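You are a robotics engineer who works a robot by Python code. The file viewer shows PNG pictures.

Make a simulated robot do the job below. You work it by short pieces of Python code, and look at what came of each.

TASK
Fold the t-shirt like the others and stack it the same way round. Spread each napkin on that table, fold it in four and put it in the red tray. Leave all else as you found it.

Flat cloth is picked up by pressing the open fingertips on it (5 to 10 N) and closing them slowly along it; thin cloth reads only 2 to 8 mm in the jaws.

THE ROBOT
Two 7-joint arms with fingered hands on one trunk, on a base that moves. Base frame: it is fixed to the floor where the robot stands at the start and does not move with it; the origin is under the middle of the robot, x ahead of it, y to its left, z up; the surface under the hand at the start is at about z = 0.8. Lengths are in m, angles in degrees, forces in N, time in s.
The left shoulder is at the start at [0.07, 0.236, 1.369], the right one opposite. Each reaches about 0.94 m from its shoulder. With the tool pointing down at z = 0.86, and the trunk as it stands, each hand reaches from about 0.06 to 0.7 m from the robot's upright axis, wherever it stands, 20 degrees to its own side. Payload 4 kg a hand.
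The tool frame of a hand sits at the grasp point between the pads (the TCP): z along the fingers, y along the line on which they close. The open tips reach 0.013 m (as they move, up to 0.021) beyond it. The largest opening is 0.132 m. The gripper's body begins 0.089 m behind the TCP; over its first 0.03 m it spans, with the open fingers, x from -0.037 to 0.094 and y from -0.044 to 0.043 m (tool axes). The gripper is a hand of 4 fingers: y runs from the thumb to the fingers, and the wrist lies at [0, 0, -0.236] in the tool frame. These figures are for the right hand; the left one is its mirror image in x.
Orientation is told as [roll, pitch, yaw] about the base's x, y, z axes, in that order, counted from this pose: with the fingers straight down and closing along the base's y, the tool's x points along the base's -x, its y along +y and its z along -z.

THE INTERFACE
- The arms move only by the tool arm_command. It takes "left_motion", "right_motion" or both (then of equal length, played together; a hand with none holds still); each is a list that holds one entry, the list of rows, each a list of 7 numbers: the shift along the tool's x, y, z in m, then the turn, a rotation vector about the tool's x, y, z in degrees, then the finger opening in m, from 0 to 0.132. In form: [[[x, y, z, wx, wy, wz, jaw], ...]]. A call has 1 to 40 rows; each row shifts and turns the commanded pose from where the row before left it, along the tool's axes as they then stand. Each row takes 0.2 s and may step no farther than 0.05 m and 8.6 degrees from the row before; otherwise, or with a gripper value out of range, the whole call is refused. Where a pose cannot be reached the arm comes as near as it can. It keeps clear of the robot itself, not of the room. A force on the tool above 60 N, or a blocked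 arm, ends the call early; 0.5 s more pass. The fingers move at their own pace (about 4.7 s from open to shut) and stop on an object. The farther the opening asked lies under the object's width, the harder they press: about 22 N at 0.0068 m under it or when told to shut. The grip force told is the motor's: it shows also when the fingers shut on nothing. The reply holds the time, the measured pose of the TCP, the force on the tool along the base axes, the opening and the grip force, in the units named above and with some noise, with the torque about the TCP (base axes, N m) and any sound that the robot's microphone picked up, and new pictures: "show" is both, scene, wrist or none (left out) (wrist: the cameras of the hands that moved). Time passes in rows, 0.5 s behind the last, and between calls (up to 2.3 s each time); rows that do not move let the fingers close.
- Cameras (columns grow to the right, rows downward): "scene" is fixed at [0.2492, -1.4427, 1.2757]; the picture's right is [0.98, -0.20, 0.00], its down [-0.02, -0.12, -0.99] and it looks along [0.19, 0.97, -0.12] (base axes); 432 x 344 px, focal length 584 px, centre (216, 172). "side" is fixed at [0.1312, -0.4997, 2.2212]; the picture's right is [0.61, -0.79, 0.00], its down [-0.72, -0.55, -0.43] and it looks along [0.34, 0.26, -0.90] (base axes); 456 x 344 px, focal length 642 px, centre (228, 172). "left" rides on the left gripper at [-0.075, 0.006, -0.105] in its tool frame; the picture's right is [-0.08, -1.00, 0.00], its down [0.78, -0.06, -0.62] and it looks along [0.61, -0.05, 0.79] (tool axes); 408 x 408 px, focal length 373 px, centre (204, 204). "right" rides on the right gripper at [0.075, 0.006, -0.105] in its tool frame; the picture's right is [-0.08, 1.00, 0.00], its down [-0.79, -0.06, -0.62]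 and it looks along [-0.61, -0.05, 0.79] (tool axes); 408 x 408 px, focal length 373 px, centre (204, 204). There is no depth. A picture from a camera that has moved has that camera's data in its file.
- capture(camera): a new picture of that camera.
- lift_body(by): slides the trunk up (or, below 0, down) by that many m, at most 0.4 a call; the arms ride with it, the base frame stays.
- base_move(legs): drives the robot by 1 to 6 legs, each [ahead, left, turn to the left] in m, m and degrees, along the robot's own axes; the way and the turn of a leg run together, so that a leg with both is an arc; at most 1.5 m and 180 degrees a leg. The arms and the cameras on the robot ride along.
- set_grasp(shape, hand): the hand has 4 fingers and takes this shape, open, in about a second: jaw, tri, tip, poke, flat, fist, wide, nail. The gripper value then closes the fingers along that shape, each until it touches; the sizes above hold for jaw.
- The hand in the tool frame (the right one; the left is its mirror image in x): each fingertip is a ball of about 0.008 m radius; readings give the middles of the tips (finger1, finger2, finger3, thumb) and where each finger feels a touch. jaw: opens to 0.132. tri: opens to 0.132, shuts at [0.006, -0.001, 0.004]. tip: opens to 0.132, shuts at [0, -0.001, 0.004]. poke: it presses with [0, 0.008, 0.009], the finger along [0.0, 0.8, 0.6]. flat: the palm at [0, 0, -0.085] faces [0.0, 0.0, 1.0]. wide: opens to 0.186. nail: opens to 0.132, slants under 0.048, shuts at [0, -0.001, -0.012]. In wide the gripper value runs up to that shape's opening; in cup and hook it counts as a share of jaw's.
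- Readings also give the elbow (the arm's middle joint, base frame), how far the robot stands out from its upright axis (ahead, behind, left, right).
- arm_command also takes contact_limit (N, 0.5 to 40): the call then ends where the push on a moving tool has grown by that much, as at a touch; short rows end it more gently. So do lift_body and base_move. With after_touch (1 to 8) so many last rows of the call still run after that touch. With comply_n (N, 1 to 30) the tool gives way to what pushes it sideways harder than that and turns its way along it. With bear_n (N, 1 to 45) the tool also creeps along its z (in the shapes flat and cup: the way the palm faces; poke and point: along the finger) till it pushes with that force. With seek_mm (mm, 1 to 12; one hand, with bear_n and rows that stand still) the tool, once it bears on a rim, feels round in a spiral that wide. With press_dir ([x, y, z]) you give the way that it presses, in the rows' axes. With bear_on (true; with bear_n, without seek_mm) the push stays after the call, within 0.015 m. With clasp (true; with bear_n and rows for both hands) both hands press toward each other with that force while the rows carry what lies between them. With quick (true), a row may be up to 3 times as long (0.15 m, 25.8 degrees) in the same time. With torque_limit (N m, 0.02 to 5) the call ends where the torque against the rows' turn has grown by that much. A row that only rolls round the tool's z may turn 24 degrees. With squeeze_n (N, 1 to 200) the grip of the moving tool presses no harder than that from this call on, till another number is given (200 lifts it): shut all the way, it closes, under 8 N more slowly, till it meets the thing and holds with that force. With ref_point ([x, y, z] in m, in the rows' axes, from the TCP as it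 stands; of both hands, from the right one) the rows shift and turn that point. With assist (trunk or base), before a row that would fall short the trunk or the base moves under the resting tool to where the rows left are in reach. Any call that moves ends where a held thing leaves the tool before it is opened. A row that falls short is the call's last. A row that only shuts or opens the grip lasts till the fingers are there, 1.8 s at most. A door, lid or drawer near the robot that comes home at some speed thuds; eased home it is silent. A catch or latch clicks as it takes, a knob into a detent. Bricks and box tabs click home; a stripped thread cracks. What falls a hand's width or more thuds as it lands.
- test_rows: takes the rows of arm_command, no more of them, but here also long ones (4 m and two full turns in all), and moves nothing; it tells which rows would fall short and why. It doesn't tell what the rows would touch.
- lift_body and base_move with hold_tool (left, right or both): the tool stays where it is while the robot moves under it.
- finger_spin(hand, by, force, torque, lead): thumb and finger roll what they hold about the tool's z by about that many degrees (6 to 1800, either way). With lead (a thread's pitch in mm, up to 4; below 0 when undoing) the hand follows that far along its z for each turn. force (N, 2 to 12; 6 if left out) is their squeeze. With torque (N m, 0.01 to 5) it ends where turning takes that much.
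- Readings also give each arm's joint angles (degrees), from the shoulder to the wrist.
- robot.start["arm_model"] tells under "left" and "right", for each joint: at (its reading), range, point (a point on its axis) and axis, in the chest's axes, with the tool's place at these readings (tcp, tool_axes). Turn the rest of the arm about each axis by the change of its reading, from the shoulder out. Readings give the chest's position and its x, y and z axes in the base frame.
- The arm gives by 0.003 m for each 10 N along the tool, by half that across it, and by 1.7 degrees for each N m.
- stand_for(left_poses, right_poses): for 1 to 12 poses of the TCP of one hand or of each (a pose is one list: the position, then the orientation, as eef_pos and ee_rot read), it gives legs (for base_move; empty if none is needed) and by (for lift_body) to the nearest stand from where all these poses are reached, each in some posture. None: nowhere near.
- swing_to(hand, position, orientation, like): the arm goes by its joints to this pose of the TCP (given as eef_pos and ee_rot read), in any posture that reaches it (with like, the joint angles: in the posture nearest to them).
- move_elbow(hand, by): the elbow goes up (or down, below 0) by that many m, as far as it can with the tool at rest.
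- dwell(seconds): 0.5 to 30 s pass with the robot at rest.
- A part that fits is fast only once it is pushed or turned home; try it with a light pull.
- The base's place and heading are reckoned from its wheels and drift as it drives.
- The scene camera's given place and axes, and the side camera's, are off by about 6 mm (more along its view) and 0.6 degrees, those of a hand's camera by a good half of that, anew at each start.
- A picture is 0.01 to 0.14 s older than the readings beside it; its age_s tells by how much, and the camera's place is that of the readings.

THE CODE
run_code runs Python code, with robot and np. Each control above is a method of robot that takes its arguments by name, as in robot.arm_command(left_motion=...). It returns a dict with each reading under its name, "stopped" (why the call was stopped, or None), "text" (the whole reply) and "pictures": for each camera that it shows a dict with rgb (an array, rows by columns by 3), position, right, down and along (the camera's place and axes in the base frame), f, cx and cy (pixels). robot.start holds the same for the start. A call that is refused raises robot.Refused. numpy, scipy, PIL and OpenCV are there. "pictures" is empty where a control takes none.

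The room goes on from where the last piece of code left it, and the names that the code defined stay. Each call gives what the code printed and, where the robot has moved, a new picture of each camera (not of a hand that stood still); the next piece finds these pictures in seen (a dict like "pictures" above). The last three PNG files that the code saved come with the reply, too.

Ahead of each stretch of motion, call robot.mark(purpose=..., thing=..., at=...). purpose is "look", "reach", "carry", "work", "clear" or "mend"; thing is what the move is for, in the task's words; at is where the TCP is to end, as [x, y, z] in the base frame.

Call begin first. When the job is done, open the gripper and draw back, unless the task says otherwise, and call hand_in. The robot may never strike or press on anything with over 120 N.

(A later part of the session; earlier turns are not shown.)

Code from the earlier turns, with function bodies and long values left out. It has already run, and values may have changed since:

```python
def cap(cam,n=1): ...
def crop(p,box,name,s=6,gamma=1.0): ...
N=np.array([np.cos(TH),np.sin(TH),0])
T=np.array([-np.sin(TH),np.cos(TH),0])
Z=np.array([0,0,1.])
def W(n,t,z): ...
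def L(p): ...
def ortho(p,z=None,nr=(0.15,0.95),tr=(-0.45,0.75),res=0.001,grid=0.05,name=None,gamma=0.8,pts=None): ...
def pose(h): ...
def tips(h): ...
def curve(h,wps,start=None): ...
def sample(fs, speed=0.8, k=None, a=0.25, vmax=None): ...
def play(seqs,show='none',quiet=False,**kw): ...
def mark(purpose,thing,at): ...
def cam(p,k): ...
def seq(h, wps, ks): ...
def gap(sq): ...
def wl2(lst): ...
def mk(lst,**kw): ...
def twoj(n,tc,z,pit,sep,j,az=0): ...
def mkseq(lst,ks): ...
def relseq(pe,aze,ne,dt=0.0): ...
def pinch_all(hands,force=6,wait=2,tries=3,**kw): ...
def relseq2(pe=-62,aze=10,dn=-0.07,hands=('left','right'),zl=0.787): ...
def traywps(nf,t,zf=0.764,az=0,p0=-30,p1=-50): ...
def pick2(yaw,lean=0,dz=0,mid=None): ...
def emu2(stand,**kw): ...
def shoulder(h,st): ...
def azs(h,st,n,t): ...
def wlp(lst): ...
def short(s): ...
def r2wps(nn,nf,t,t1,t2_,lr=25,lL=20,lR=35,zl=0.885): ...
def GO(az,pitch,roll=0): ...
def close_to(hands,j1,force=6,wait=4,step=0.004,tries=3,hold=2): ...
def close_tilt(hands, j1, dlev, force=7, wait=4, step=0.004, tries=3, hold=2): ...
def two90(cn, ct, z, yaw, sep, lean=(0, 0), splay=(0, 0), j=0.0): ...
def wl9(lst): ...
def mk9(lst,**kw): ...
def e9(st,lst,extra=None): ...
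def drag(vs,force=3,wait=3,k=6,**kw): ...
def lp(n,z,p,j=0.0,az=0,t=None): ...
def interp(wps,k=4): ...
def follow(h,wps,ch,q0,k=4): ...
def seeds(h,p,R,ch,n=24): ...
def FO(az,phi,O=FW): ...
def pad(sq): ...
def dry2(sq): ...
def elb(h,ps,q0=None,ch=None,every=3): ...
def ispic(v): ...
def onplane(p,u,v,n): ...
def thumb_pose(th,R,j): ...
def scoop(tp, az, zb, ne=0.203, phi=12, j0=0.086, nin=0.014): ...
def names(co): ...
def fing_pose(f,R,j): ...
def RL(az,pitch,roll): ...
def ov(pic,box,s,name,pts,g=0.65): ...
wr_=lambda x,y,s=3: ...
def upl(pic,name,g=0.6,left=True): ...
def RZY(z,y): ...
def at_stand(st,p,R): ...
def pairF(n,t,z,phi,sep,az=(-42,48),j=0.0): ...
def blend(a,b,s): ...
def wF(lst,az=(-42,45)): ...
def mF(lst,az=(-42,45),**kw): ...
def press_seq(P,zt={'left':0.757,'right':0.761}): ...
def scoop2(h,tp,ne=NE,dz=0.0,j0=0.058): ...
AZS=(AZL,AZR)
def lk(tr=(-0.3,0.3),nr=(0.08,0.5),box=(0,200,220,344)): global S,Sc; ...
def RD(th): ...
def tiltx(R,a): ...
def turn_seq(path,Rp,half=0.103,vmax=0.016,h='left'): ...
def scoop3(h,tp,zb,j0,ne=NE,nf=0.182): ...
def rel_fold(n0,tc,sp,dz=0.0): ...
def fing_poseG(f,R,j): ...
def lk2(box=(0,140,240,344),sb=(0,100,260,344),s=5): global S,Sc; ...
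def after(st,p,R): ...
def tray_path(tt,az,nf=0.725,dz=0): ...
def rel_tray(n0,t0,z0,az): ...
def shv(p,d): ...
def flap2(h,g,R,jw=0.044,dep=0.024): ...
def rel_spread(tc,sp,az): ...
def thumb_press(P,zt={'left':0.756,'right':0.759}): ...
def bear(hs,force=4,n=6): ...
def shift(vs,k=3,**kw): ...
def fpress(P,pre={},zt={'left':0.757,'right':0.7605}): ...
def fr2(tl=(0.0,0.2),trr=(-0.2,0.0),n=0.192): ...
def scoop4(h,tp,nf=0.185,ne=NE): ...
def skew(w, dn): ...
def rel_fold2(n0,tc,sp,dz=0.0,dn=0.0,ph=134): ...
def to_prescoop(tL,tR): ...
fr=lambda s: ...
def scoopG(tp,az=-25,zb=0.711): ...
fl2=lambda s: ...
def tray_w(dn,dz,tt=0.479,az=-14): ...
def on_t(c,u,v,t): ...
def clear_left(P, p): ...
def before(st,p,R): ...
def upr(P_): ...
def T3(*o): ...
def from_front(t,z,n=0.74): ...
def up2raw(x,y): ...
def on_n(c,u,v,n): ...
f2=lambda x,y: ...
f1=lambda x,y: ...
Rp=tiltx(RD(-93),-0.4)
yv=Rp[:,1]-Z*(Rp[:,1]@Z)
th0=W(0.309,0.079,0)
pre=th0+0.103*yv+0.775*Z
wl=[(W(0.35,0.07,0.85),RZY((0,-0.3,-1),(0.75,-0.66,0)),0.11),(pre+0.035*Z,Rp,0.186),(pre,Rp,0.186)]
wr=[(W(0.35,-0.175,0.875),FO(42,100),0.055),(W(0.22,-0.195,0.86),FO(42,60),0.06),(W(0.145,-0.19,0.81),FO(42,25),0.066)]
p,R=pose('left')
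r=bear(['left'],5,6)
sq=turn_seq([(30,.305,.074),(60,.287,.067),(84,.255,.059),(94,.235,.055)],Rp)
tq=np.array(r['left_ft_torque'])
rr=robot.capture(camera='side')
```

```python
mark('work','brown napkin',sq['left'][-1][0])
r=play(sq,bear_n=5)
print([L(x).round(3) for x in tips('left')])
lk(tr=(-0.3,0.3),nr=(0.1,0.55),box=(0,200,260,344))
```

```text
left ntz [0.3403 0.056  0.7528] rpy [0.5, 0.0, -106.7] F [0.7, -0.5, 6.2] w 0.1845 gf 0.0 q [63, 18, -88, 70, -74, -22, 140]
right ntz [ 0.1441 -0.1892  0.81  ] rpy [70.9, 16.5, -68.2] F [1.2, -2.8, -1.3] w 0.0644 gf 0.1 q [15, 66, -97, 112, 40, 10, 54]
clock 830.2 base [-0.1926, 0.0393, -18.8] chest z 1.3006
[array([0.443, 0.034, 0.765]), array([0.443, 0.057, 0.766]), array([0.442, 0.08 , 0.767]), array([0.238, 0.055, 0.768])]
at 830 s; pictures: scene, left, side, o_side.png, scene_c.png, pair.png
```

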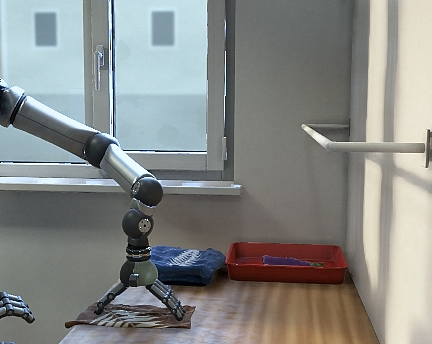

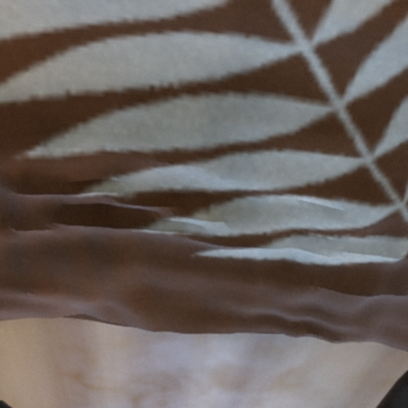

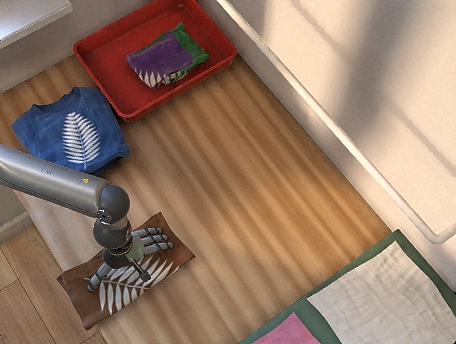

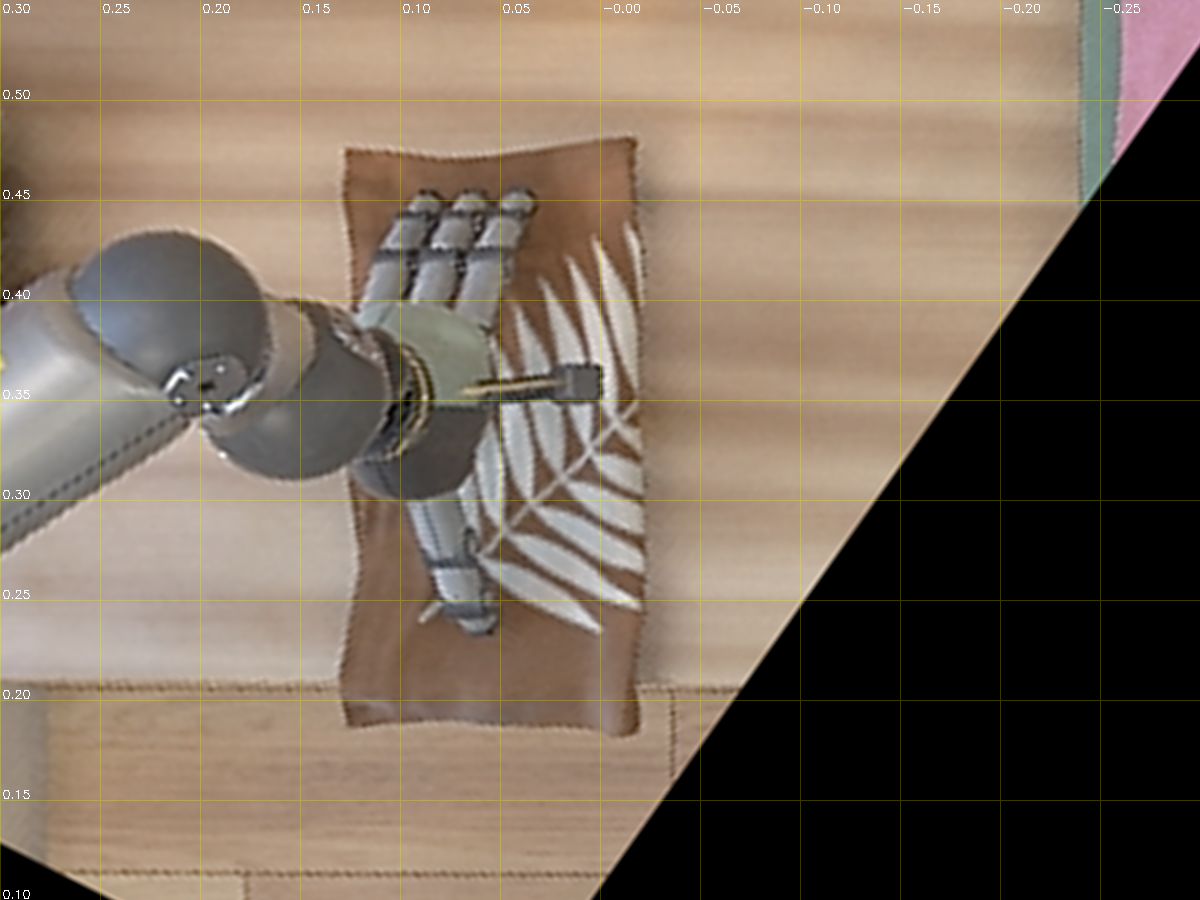

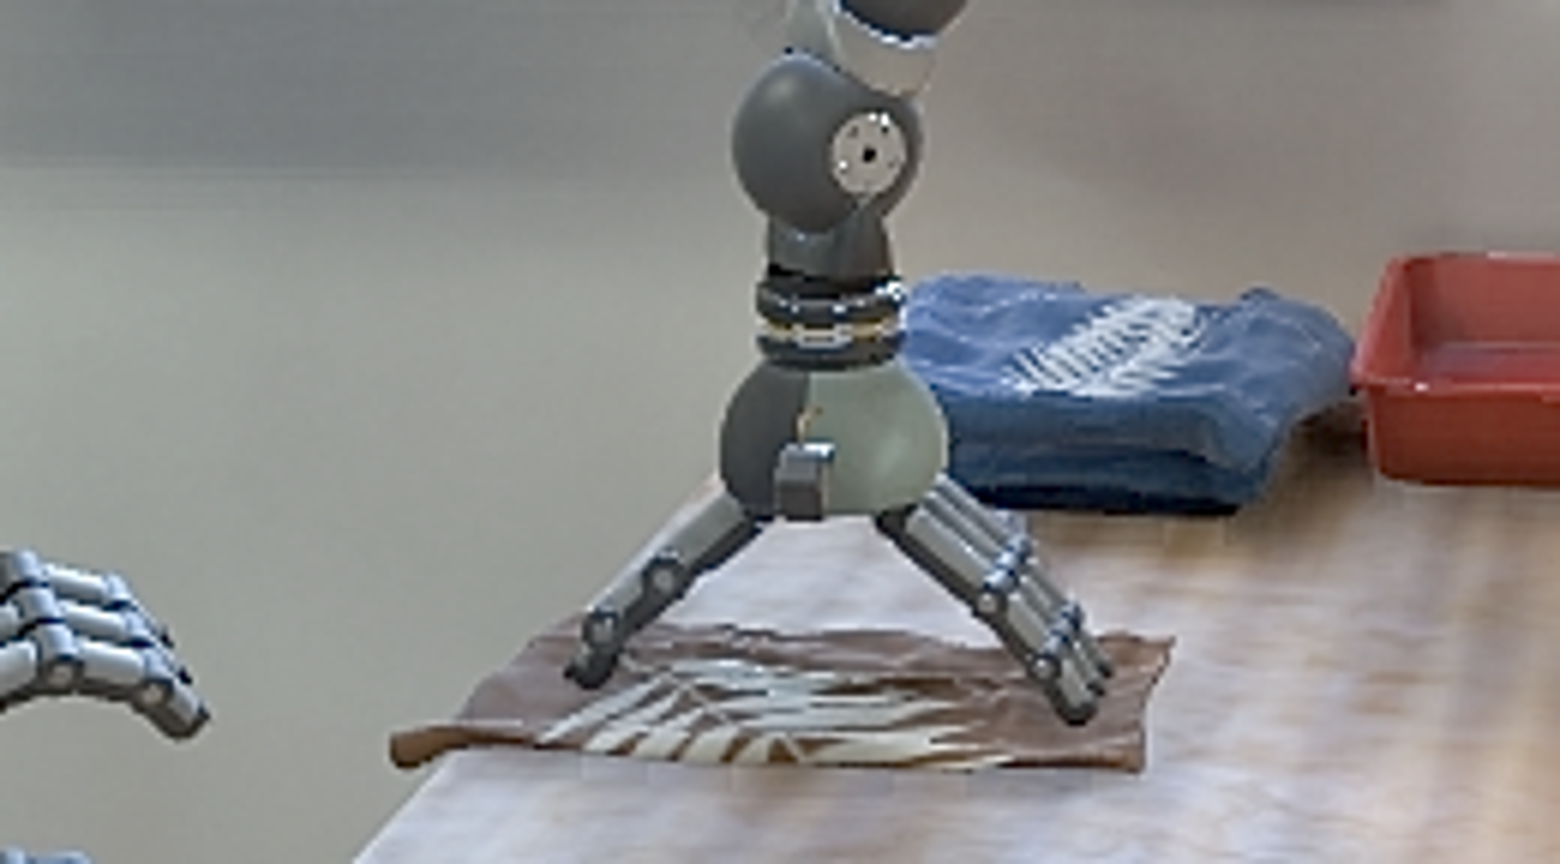

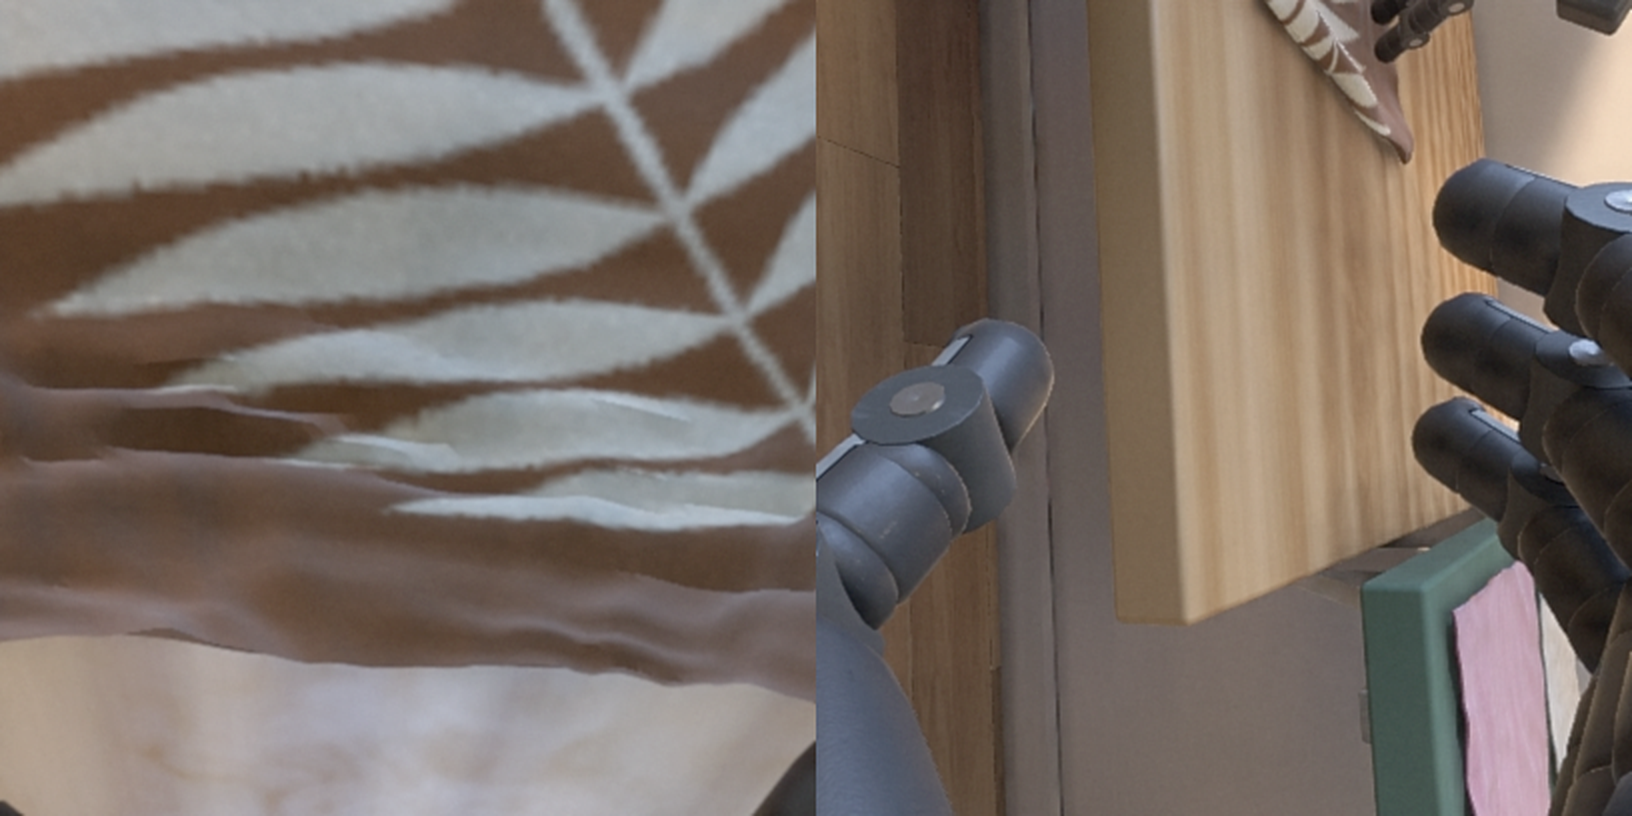

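```python
mark('work','brown napkin',pose('left')[0]-0.026*N)
r=drag({'left':-0.026*N},force=5,wait=0,k=4)
print([L(x).round(3) for x in tips('left')])
sq=to_prescoop(0.088,0.0);print(gap(sq))
mark('reach','brown napkin',sq['left'][-1][0])
if dry2(sq): r=play(sq)
lk(tr=(-0.3,0.3),nr=(0.1,0.55),box=(0,200,260,344));fr2((0.0,0.2),(-0.12,0.08),n=0.19)
```

```text
left ntz [0.3143 0.0568 0.7532] rpy [0.6, 0.0, -106.4] F [1.3, -0.1, 5.0] w 0.1855 gf 0.1 q [61, 20, -88, 77, -75, -25, 145]
right ntz [ 0.1441 -0.189   0.8101] rpy [70.9, 16.5, -68.2] F [1.2, -2.8, -1.2] w 0.0644 gf 0.0 q [15, 67, -97, 112, 40, 10, 54]
clock 831.6 base [-0.1926, 0.0393, -18.8] chest z 1.3006
[array([0.417, 0.035, 0.766]), array([0.416, 0.058, 0.767]), array([0.415, 0.081, 0.766]), array([0.212, 0.056, 0.768])]
0.045
21 every row is in reach
left 
left ntz [0.144  0.0983 0.7479] rpy [80.7, -8.7, -148.5] F [1.9, -0.2, -2.5] w 0.0657 gf 0.2 q [12, 48, -103, 89, 60, 17, 52]
right ntz [ 0.1472 -0.0092  0.7477] rpy [81.0, 7.9, -66.0] F [0.9, -3.1, -1.7] w 0.0667 gf 0.0 q [8, 33, -95, 88, 49, 10, 39]
clock 837.0 base [-0.1926, 0.0393, -18.8] chest z 1.3014
at 837 s; pictures: scene, right, left, side, scene_c.png, pair.png, o2.png
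```

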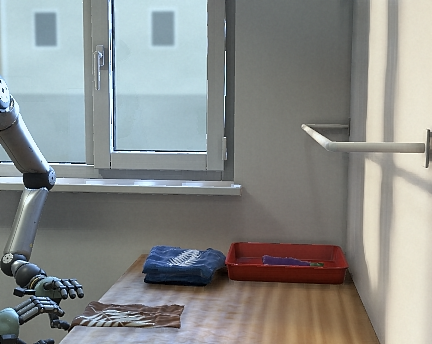

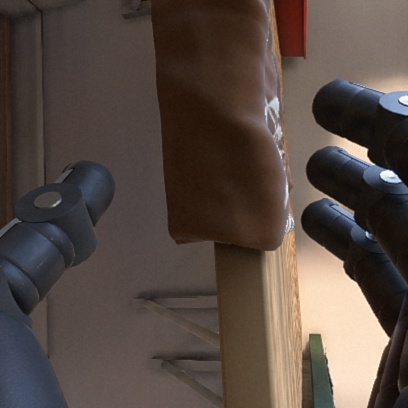

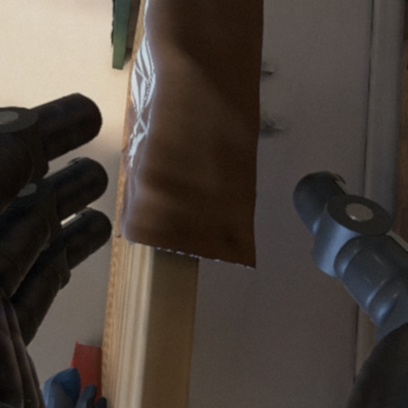

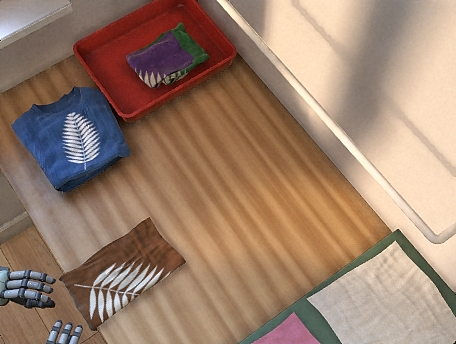

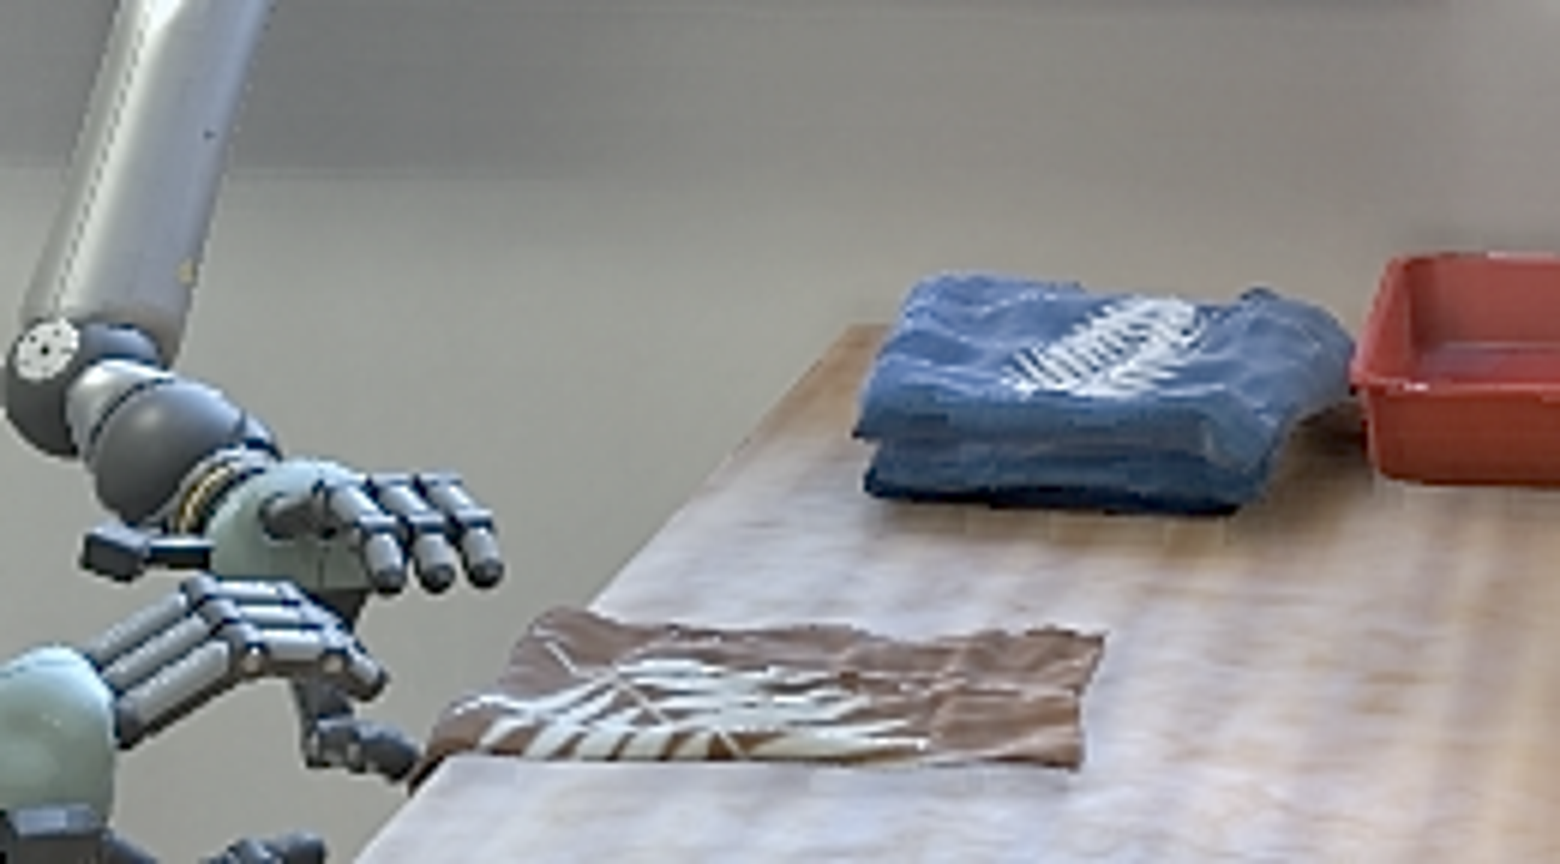

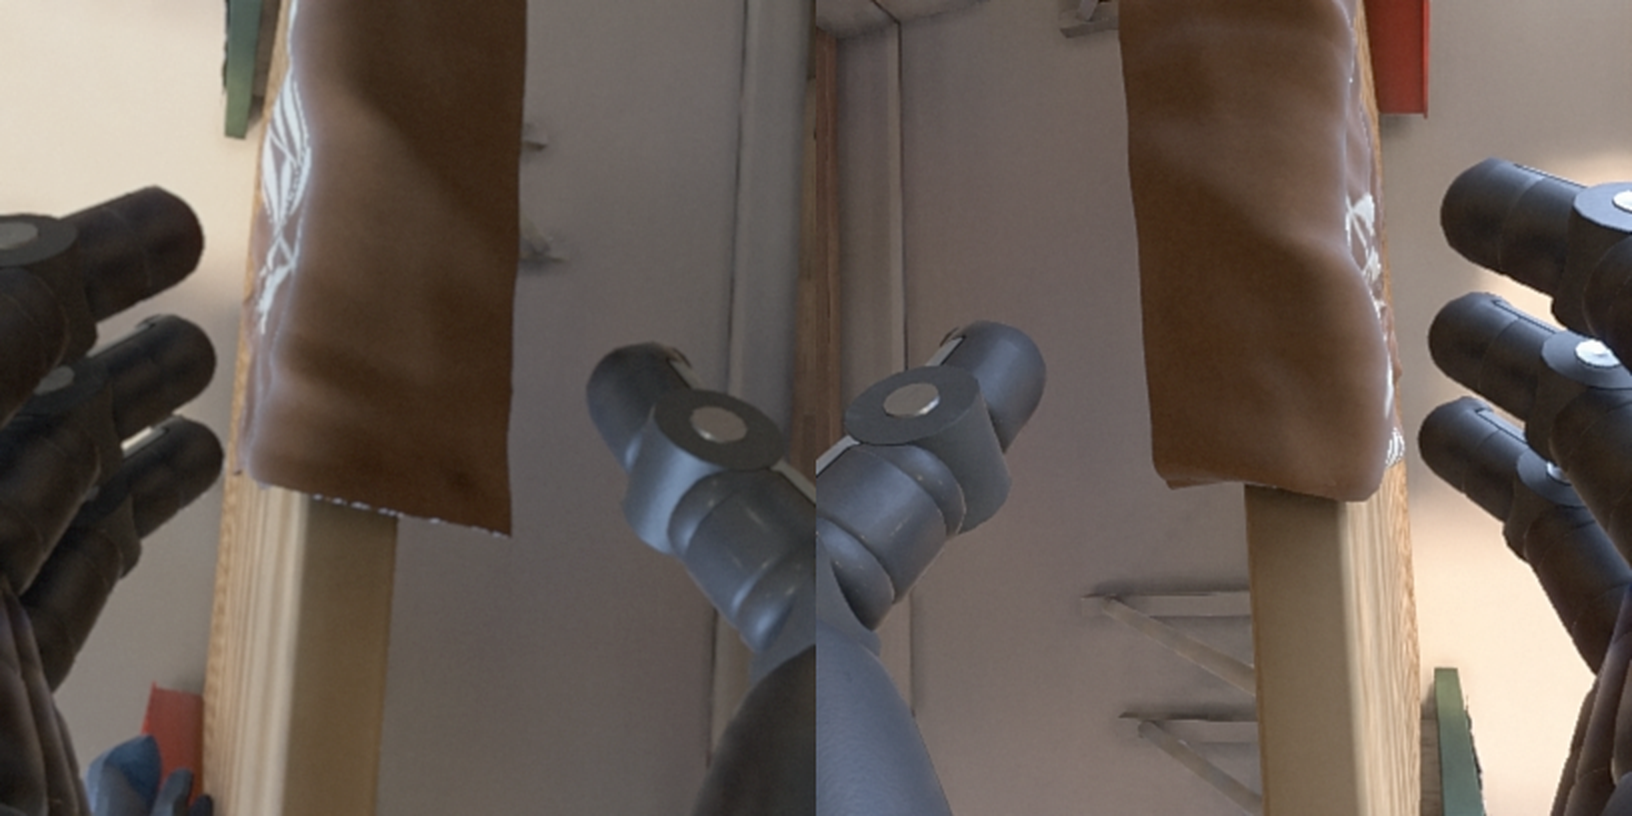

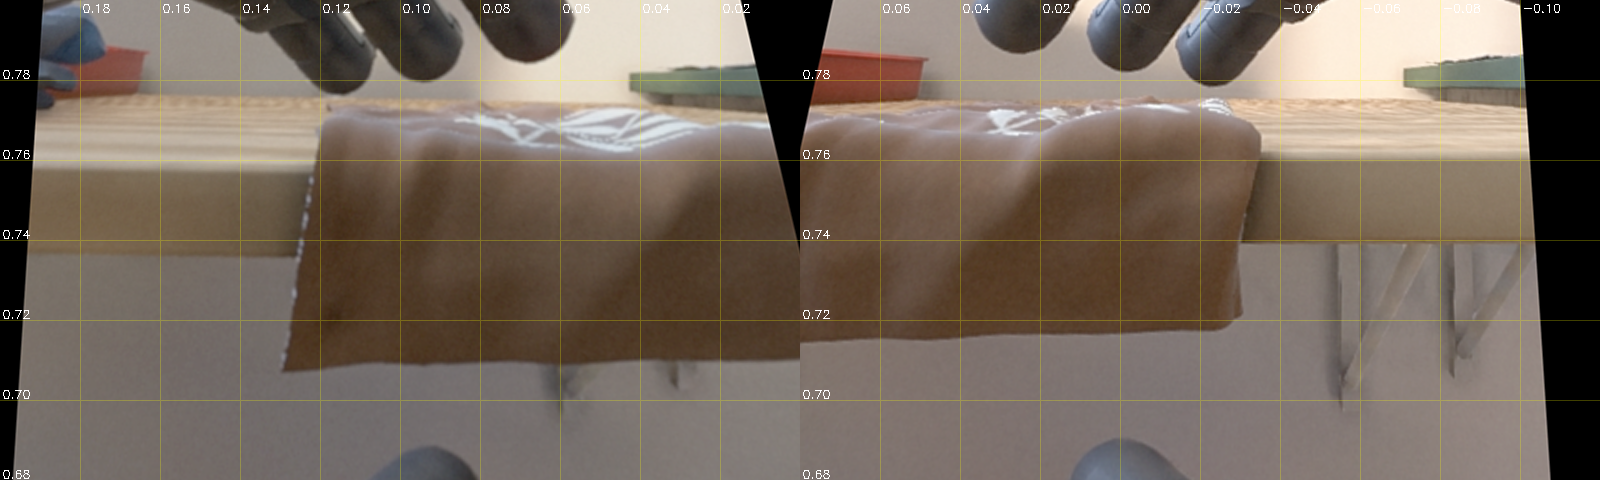

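```python
tL,tR=0.085,-0.004
sq={'left':seq('left',scoop3('left',tL,0.708,0.075,ne=0.2,nf=0.185),[3,4,3,3,3,3]),'right':seq('right',scoop3('right',tR,0.715,0.070,ne=0.2,nf=0.185),[3,4,3,3,3,3])}
print(gap(sq))
mark('reach','brown napkin',sq['left'][-1][0])
if dry2(sq): r=play(sq)
Pw={h:cap(h,2) for h in('left','right')};upr(Pw)
S=cam(cap('side',3),'side');ortho(S,name='o_side.png',tr=(-0.2,0.3),nr=(0.1,0.5),gamma=0.65,res=0.0005)
Sc=cam(cap('scene',3),'scene');crop(Sc,(0,240,200,344),'scene_c.png',7,0.65)
```

```text
0.034
19 every row is in reach
left 
left ntz [0.1868 0.0866 0.7781] rpy [81.1, -7.7, -148.6] F [2.0, -0.6, -2.7] w 0.0267 gf 0.0 q [17, 50, -102, 95, 55, 13, 50]
right ntz [ 0.1863 -0.0059  0.7775] rpy [81.0, 7.9, -65.5] F [1.0, -3.0, -2.0] w 0.0274 gf 4.2 q [14, 35, -95, 93, 46, 6, 39]
clock 841.3 base [-0.1926, 0.0393, -18.8] chest z 1.3017
at 841 s; pictures: scene, right, left, side, pair.png, o_side.png, scene_c.png
```

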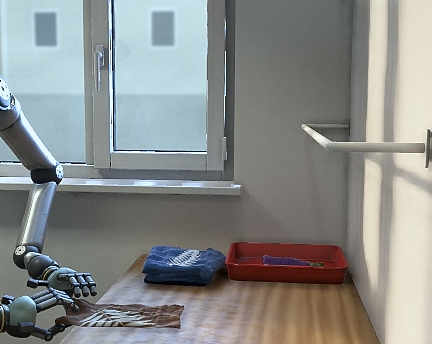

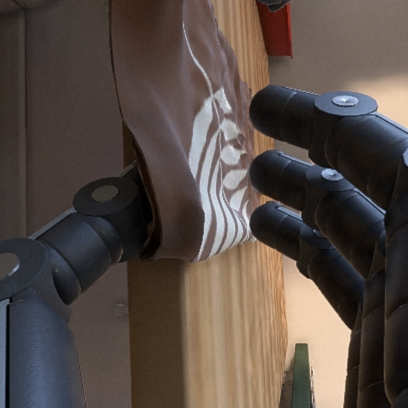

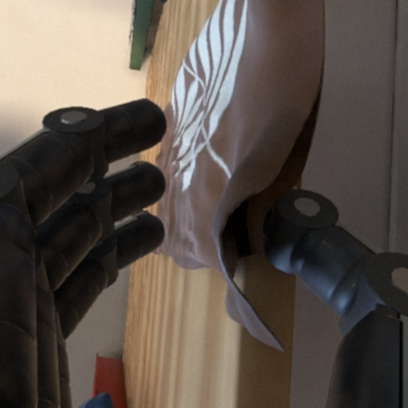

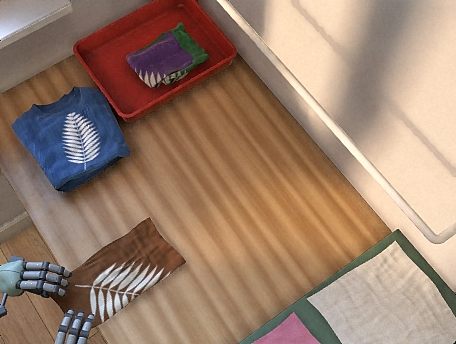

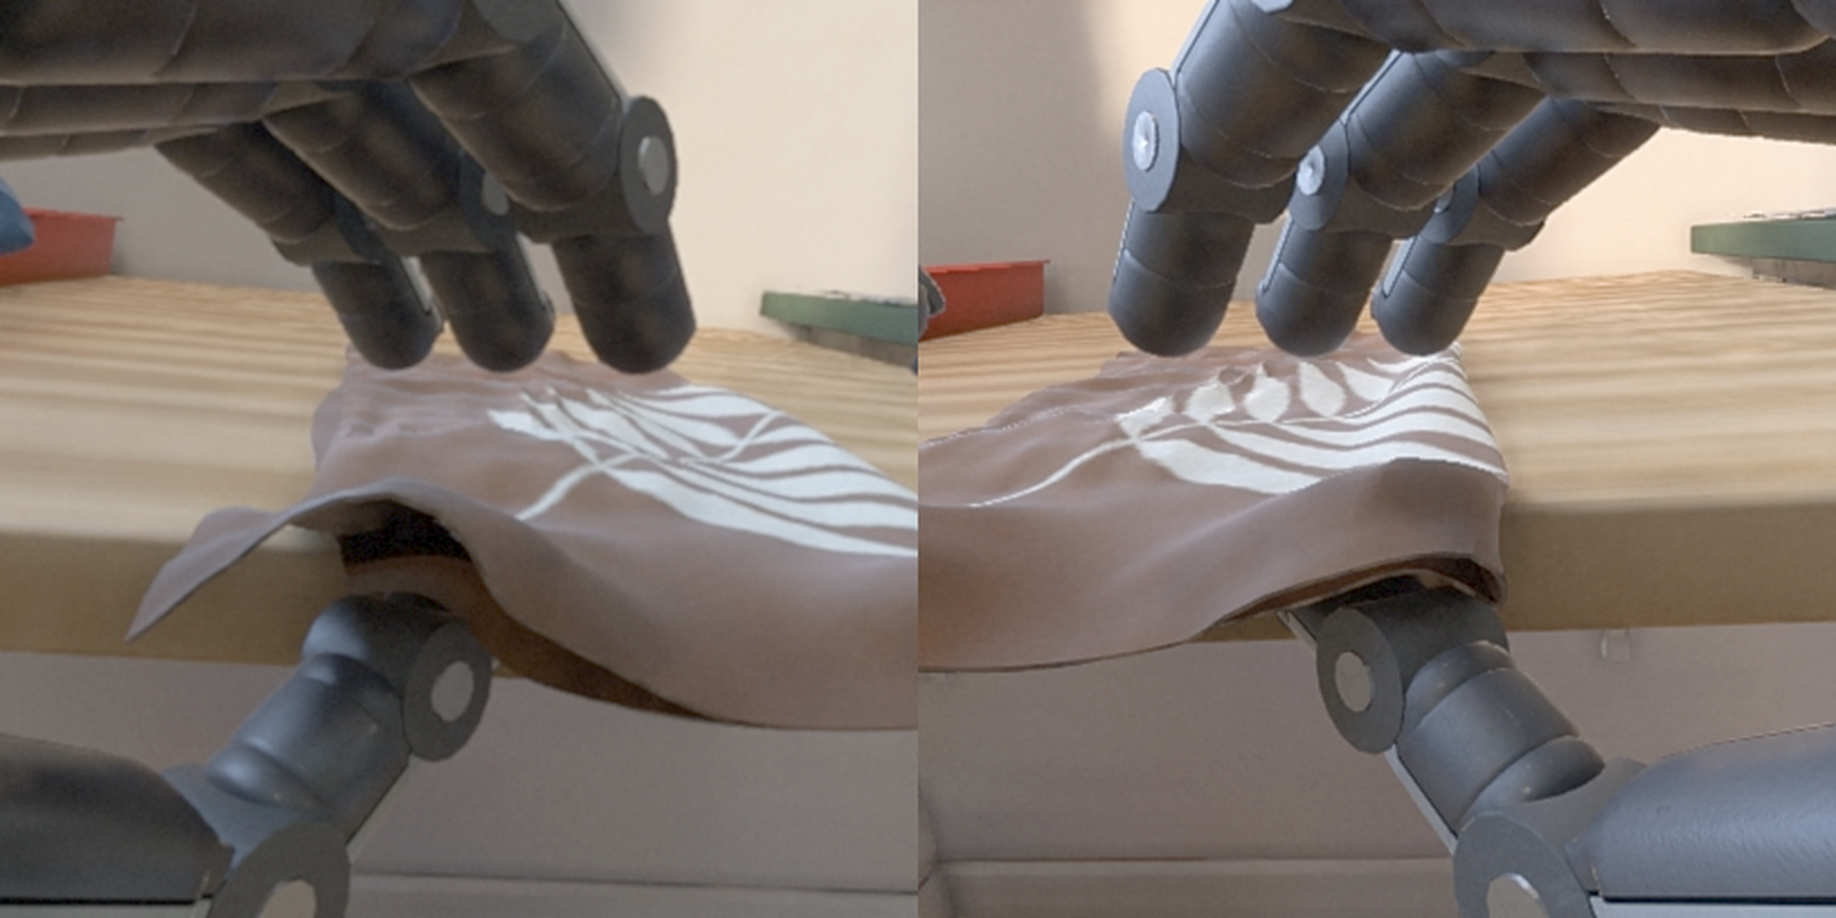

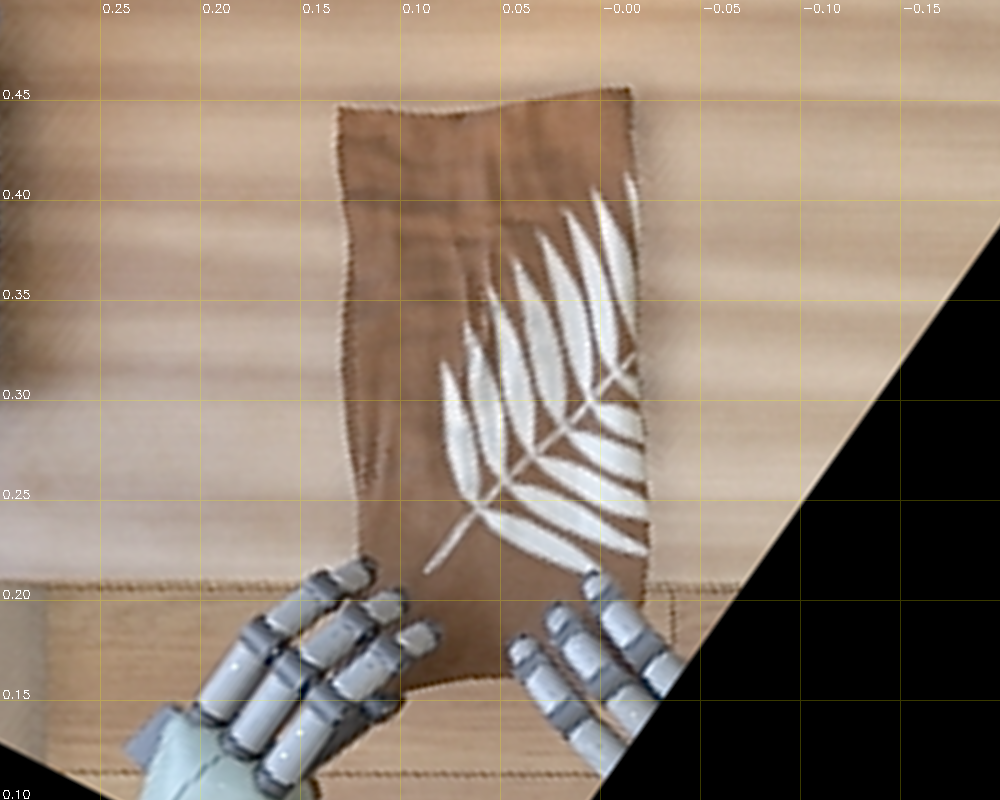

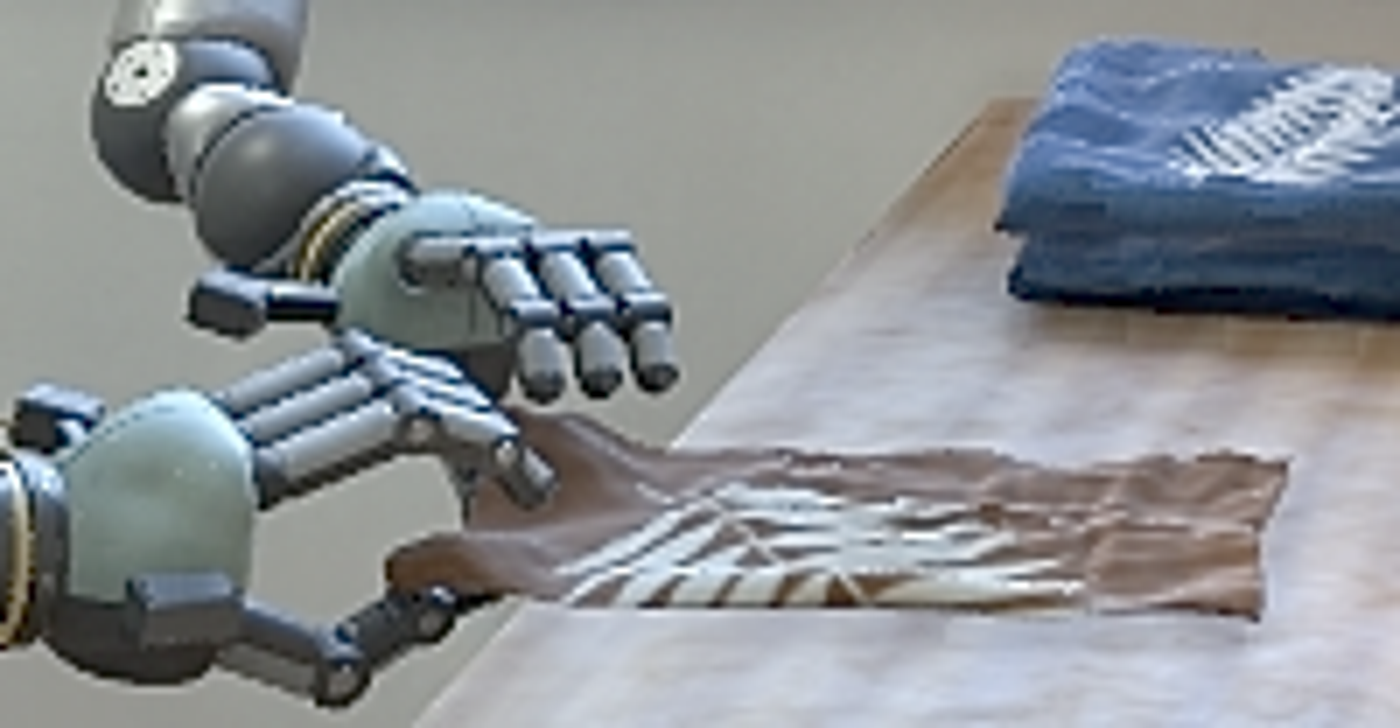

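```python
tc=0.0395;sp=0.090
w=wF([(0.184,tc,0.771,12,sp,0)]*2,AZS)
mark('reach','brown napkin',w['left'][0][0])
r=play({h:seq(h,w[h],[6,3]) for h in w},squeeze_n=7)
Pw={h:cap(h,2) for h in('left','right')};upr(Pw)
fold2=[(0.168,.805,26),(0.133,.858,50),(0.124,.879,64),(0.149,.886,80),(0.20,.88,100),(0.246,.852,121)]
sq=mF([(n,tc,z,ph,sp) for n,z,ph in fold2],AZS,vmax=0.02);print(gap(sq));dry2(sq)
```

```text
left ntz [0.184  0.0851 0.7703] rpy [81.1, -7.7, -148.6] F [2.1, -0.5, -2.6] w 0.0 gf 6.9 q [16, 49, -102, 93, 55, 13, 50]
right ntz [ 0.1841 -0.0059  0.7721] rpy [81.0, 7.9, -66.0] F [1.3, -3.1, -1.4] w 0.0 gf 7.0 q [13, 35, -95, 92, 46, 6, 39]
clock 843.6 base [-0.1926, 0.0393, -18.8] chest z 1.3018
0.03
19 every row is in reach
left
at 844 s; pictures: scene, right, left, side, pair.png
```

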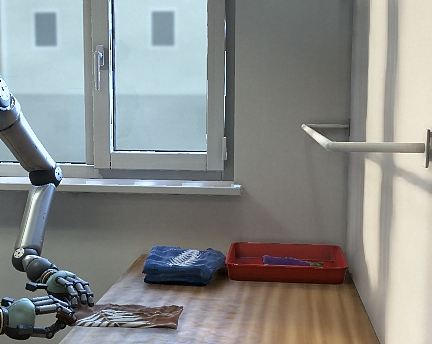

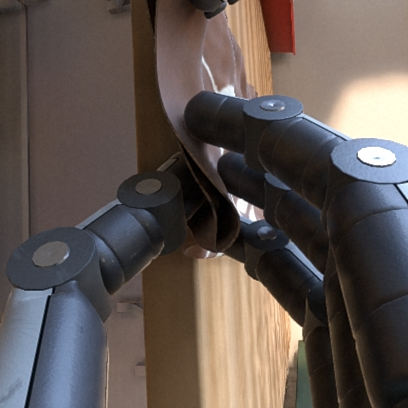

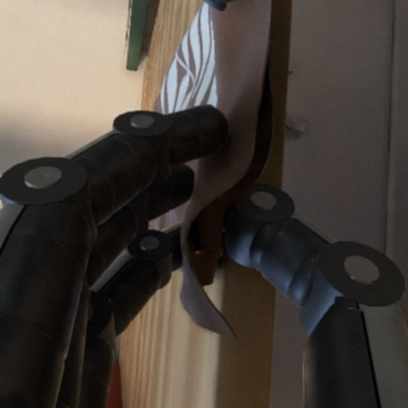

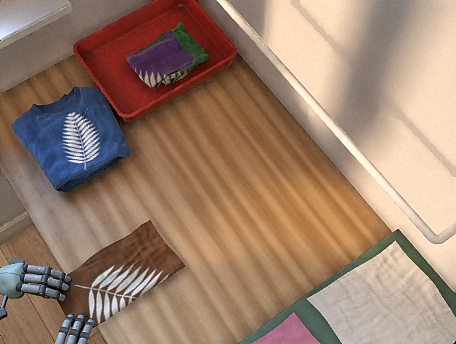

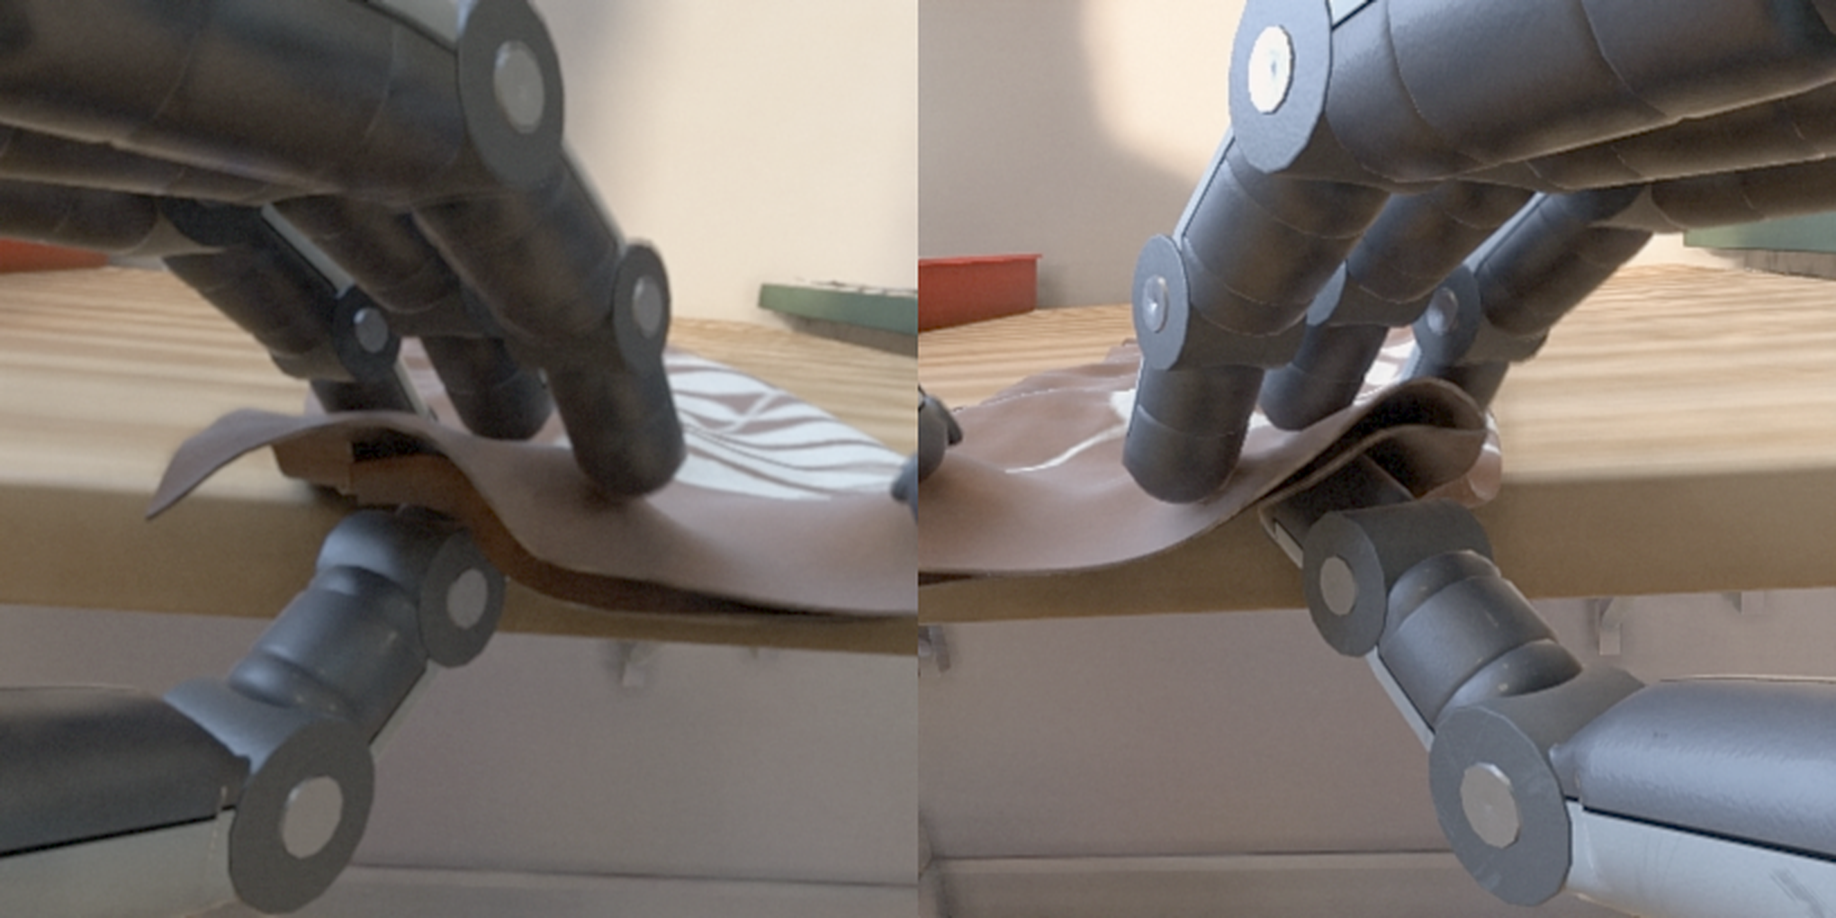

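```python
mark('work','brown napkin',sq['left'][-1][0])
r=play(sq)
lk(tr=(-0.2,0.3),nr=(0.1,0.5),box=(0,200,260,344))
```

```text
left ntz [0.2466 0.0848 0.8518] rpy [-39.1, -34.9, -82.1] F [2.0, 0.8, -1.4] w 0.0 gf 7.4 q [66, 44, -94, 84, -59, 35, 143]
right ntz [ 0.2456 -0.0057  0.8514] rpy [-38.7, 35.0, -131.9] F [-0.6, 0.6, -1.1] w 0.0 gf 7.1 q [60, 27, -83, 78, -64, 24, 148]
clock 848.5 base [-0.1926, 0.0393, -18.8] chest z 1.3002
at 849 s; pictures: scene, right, left, side, o_side.png, scene_c.png, pair.png
```

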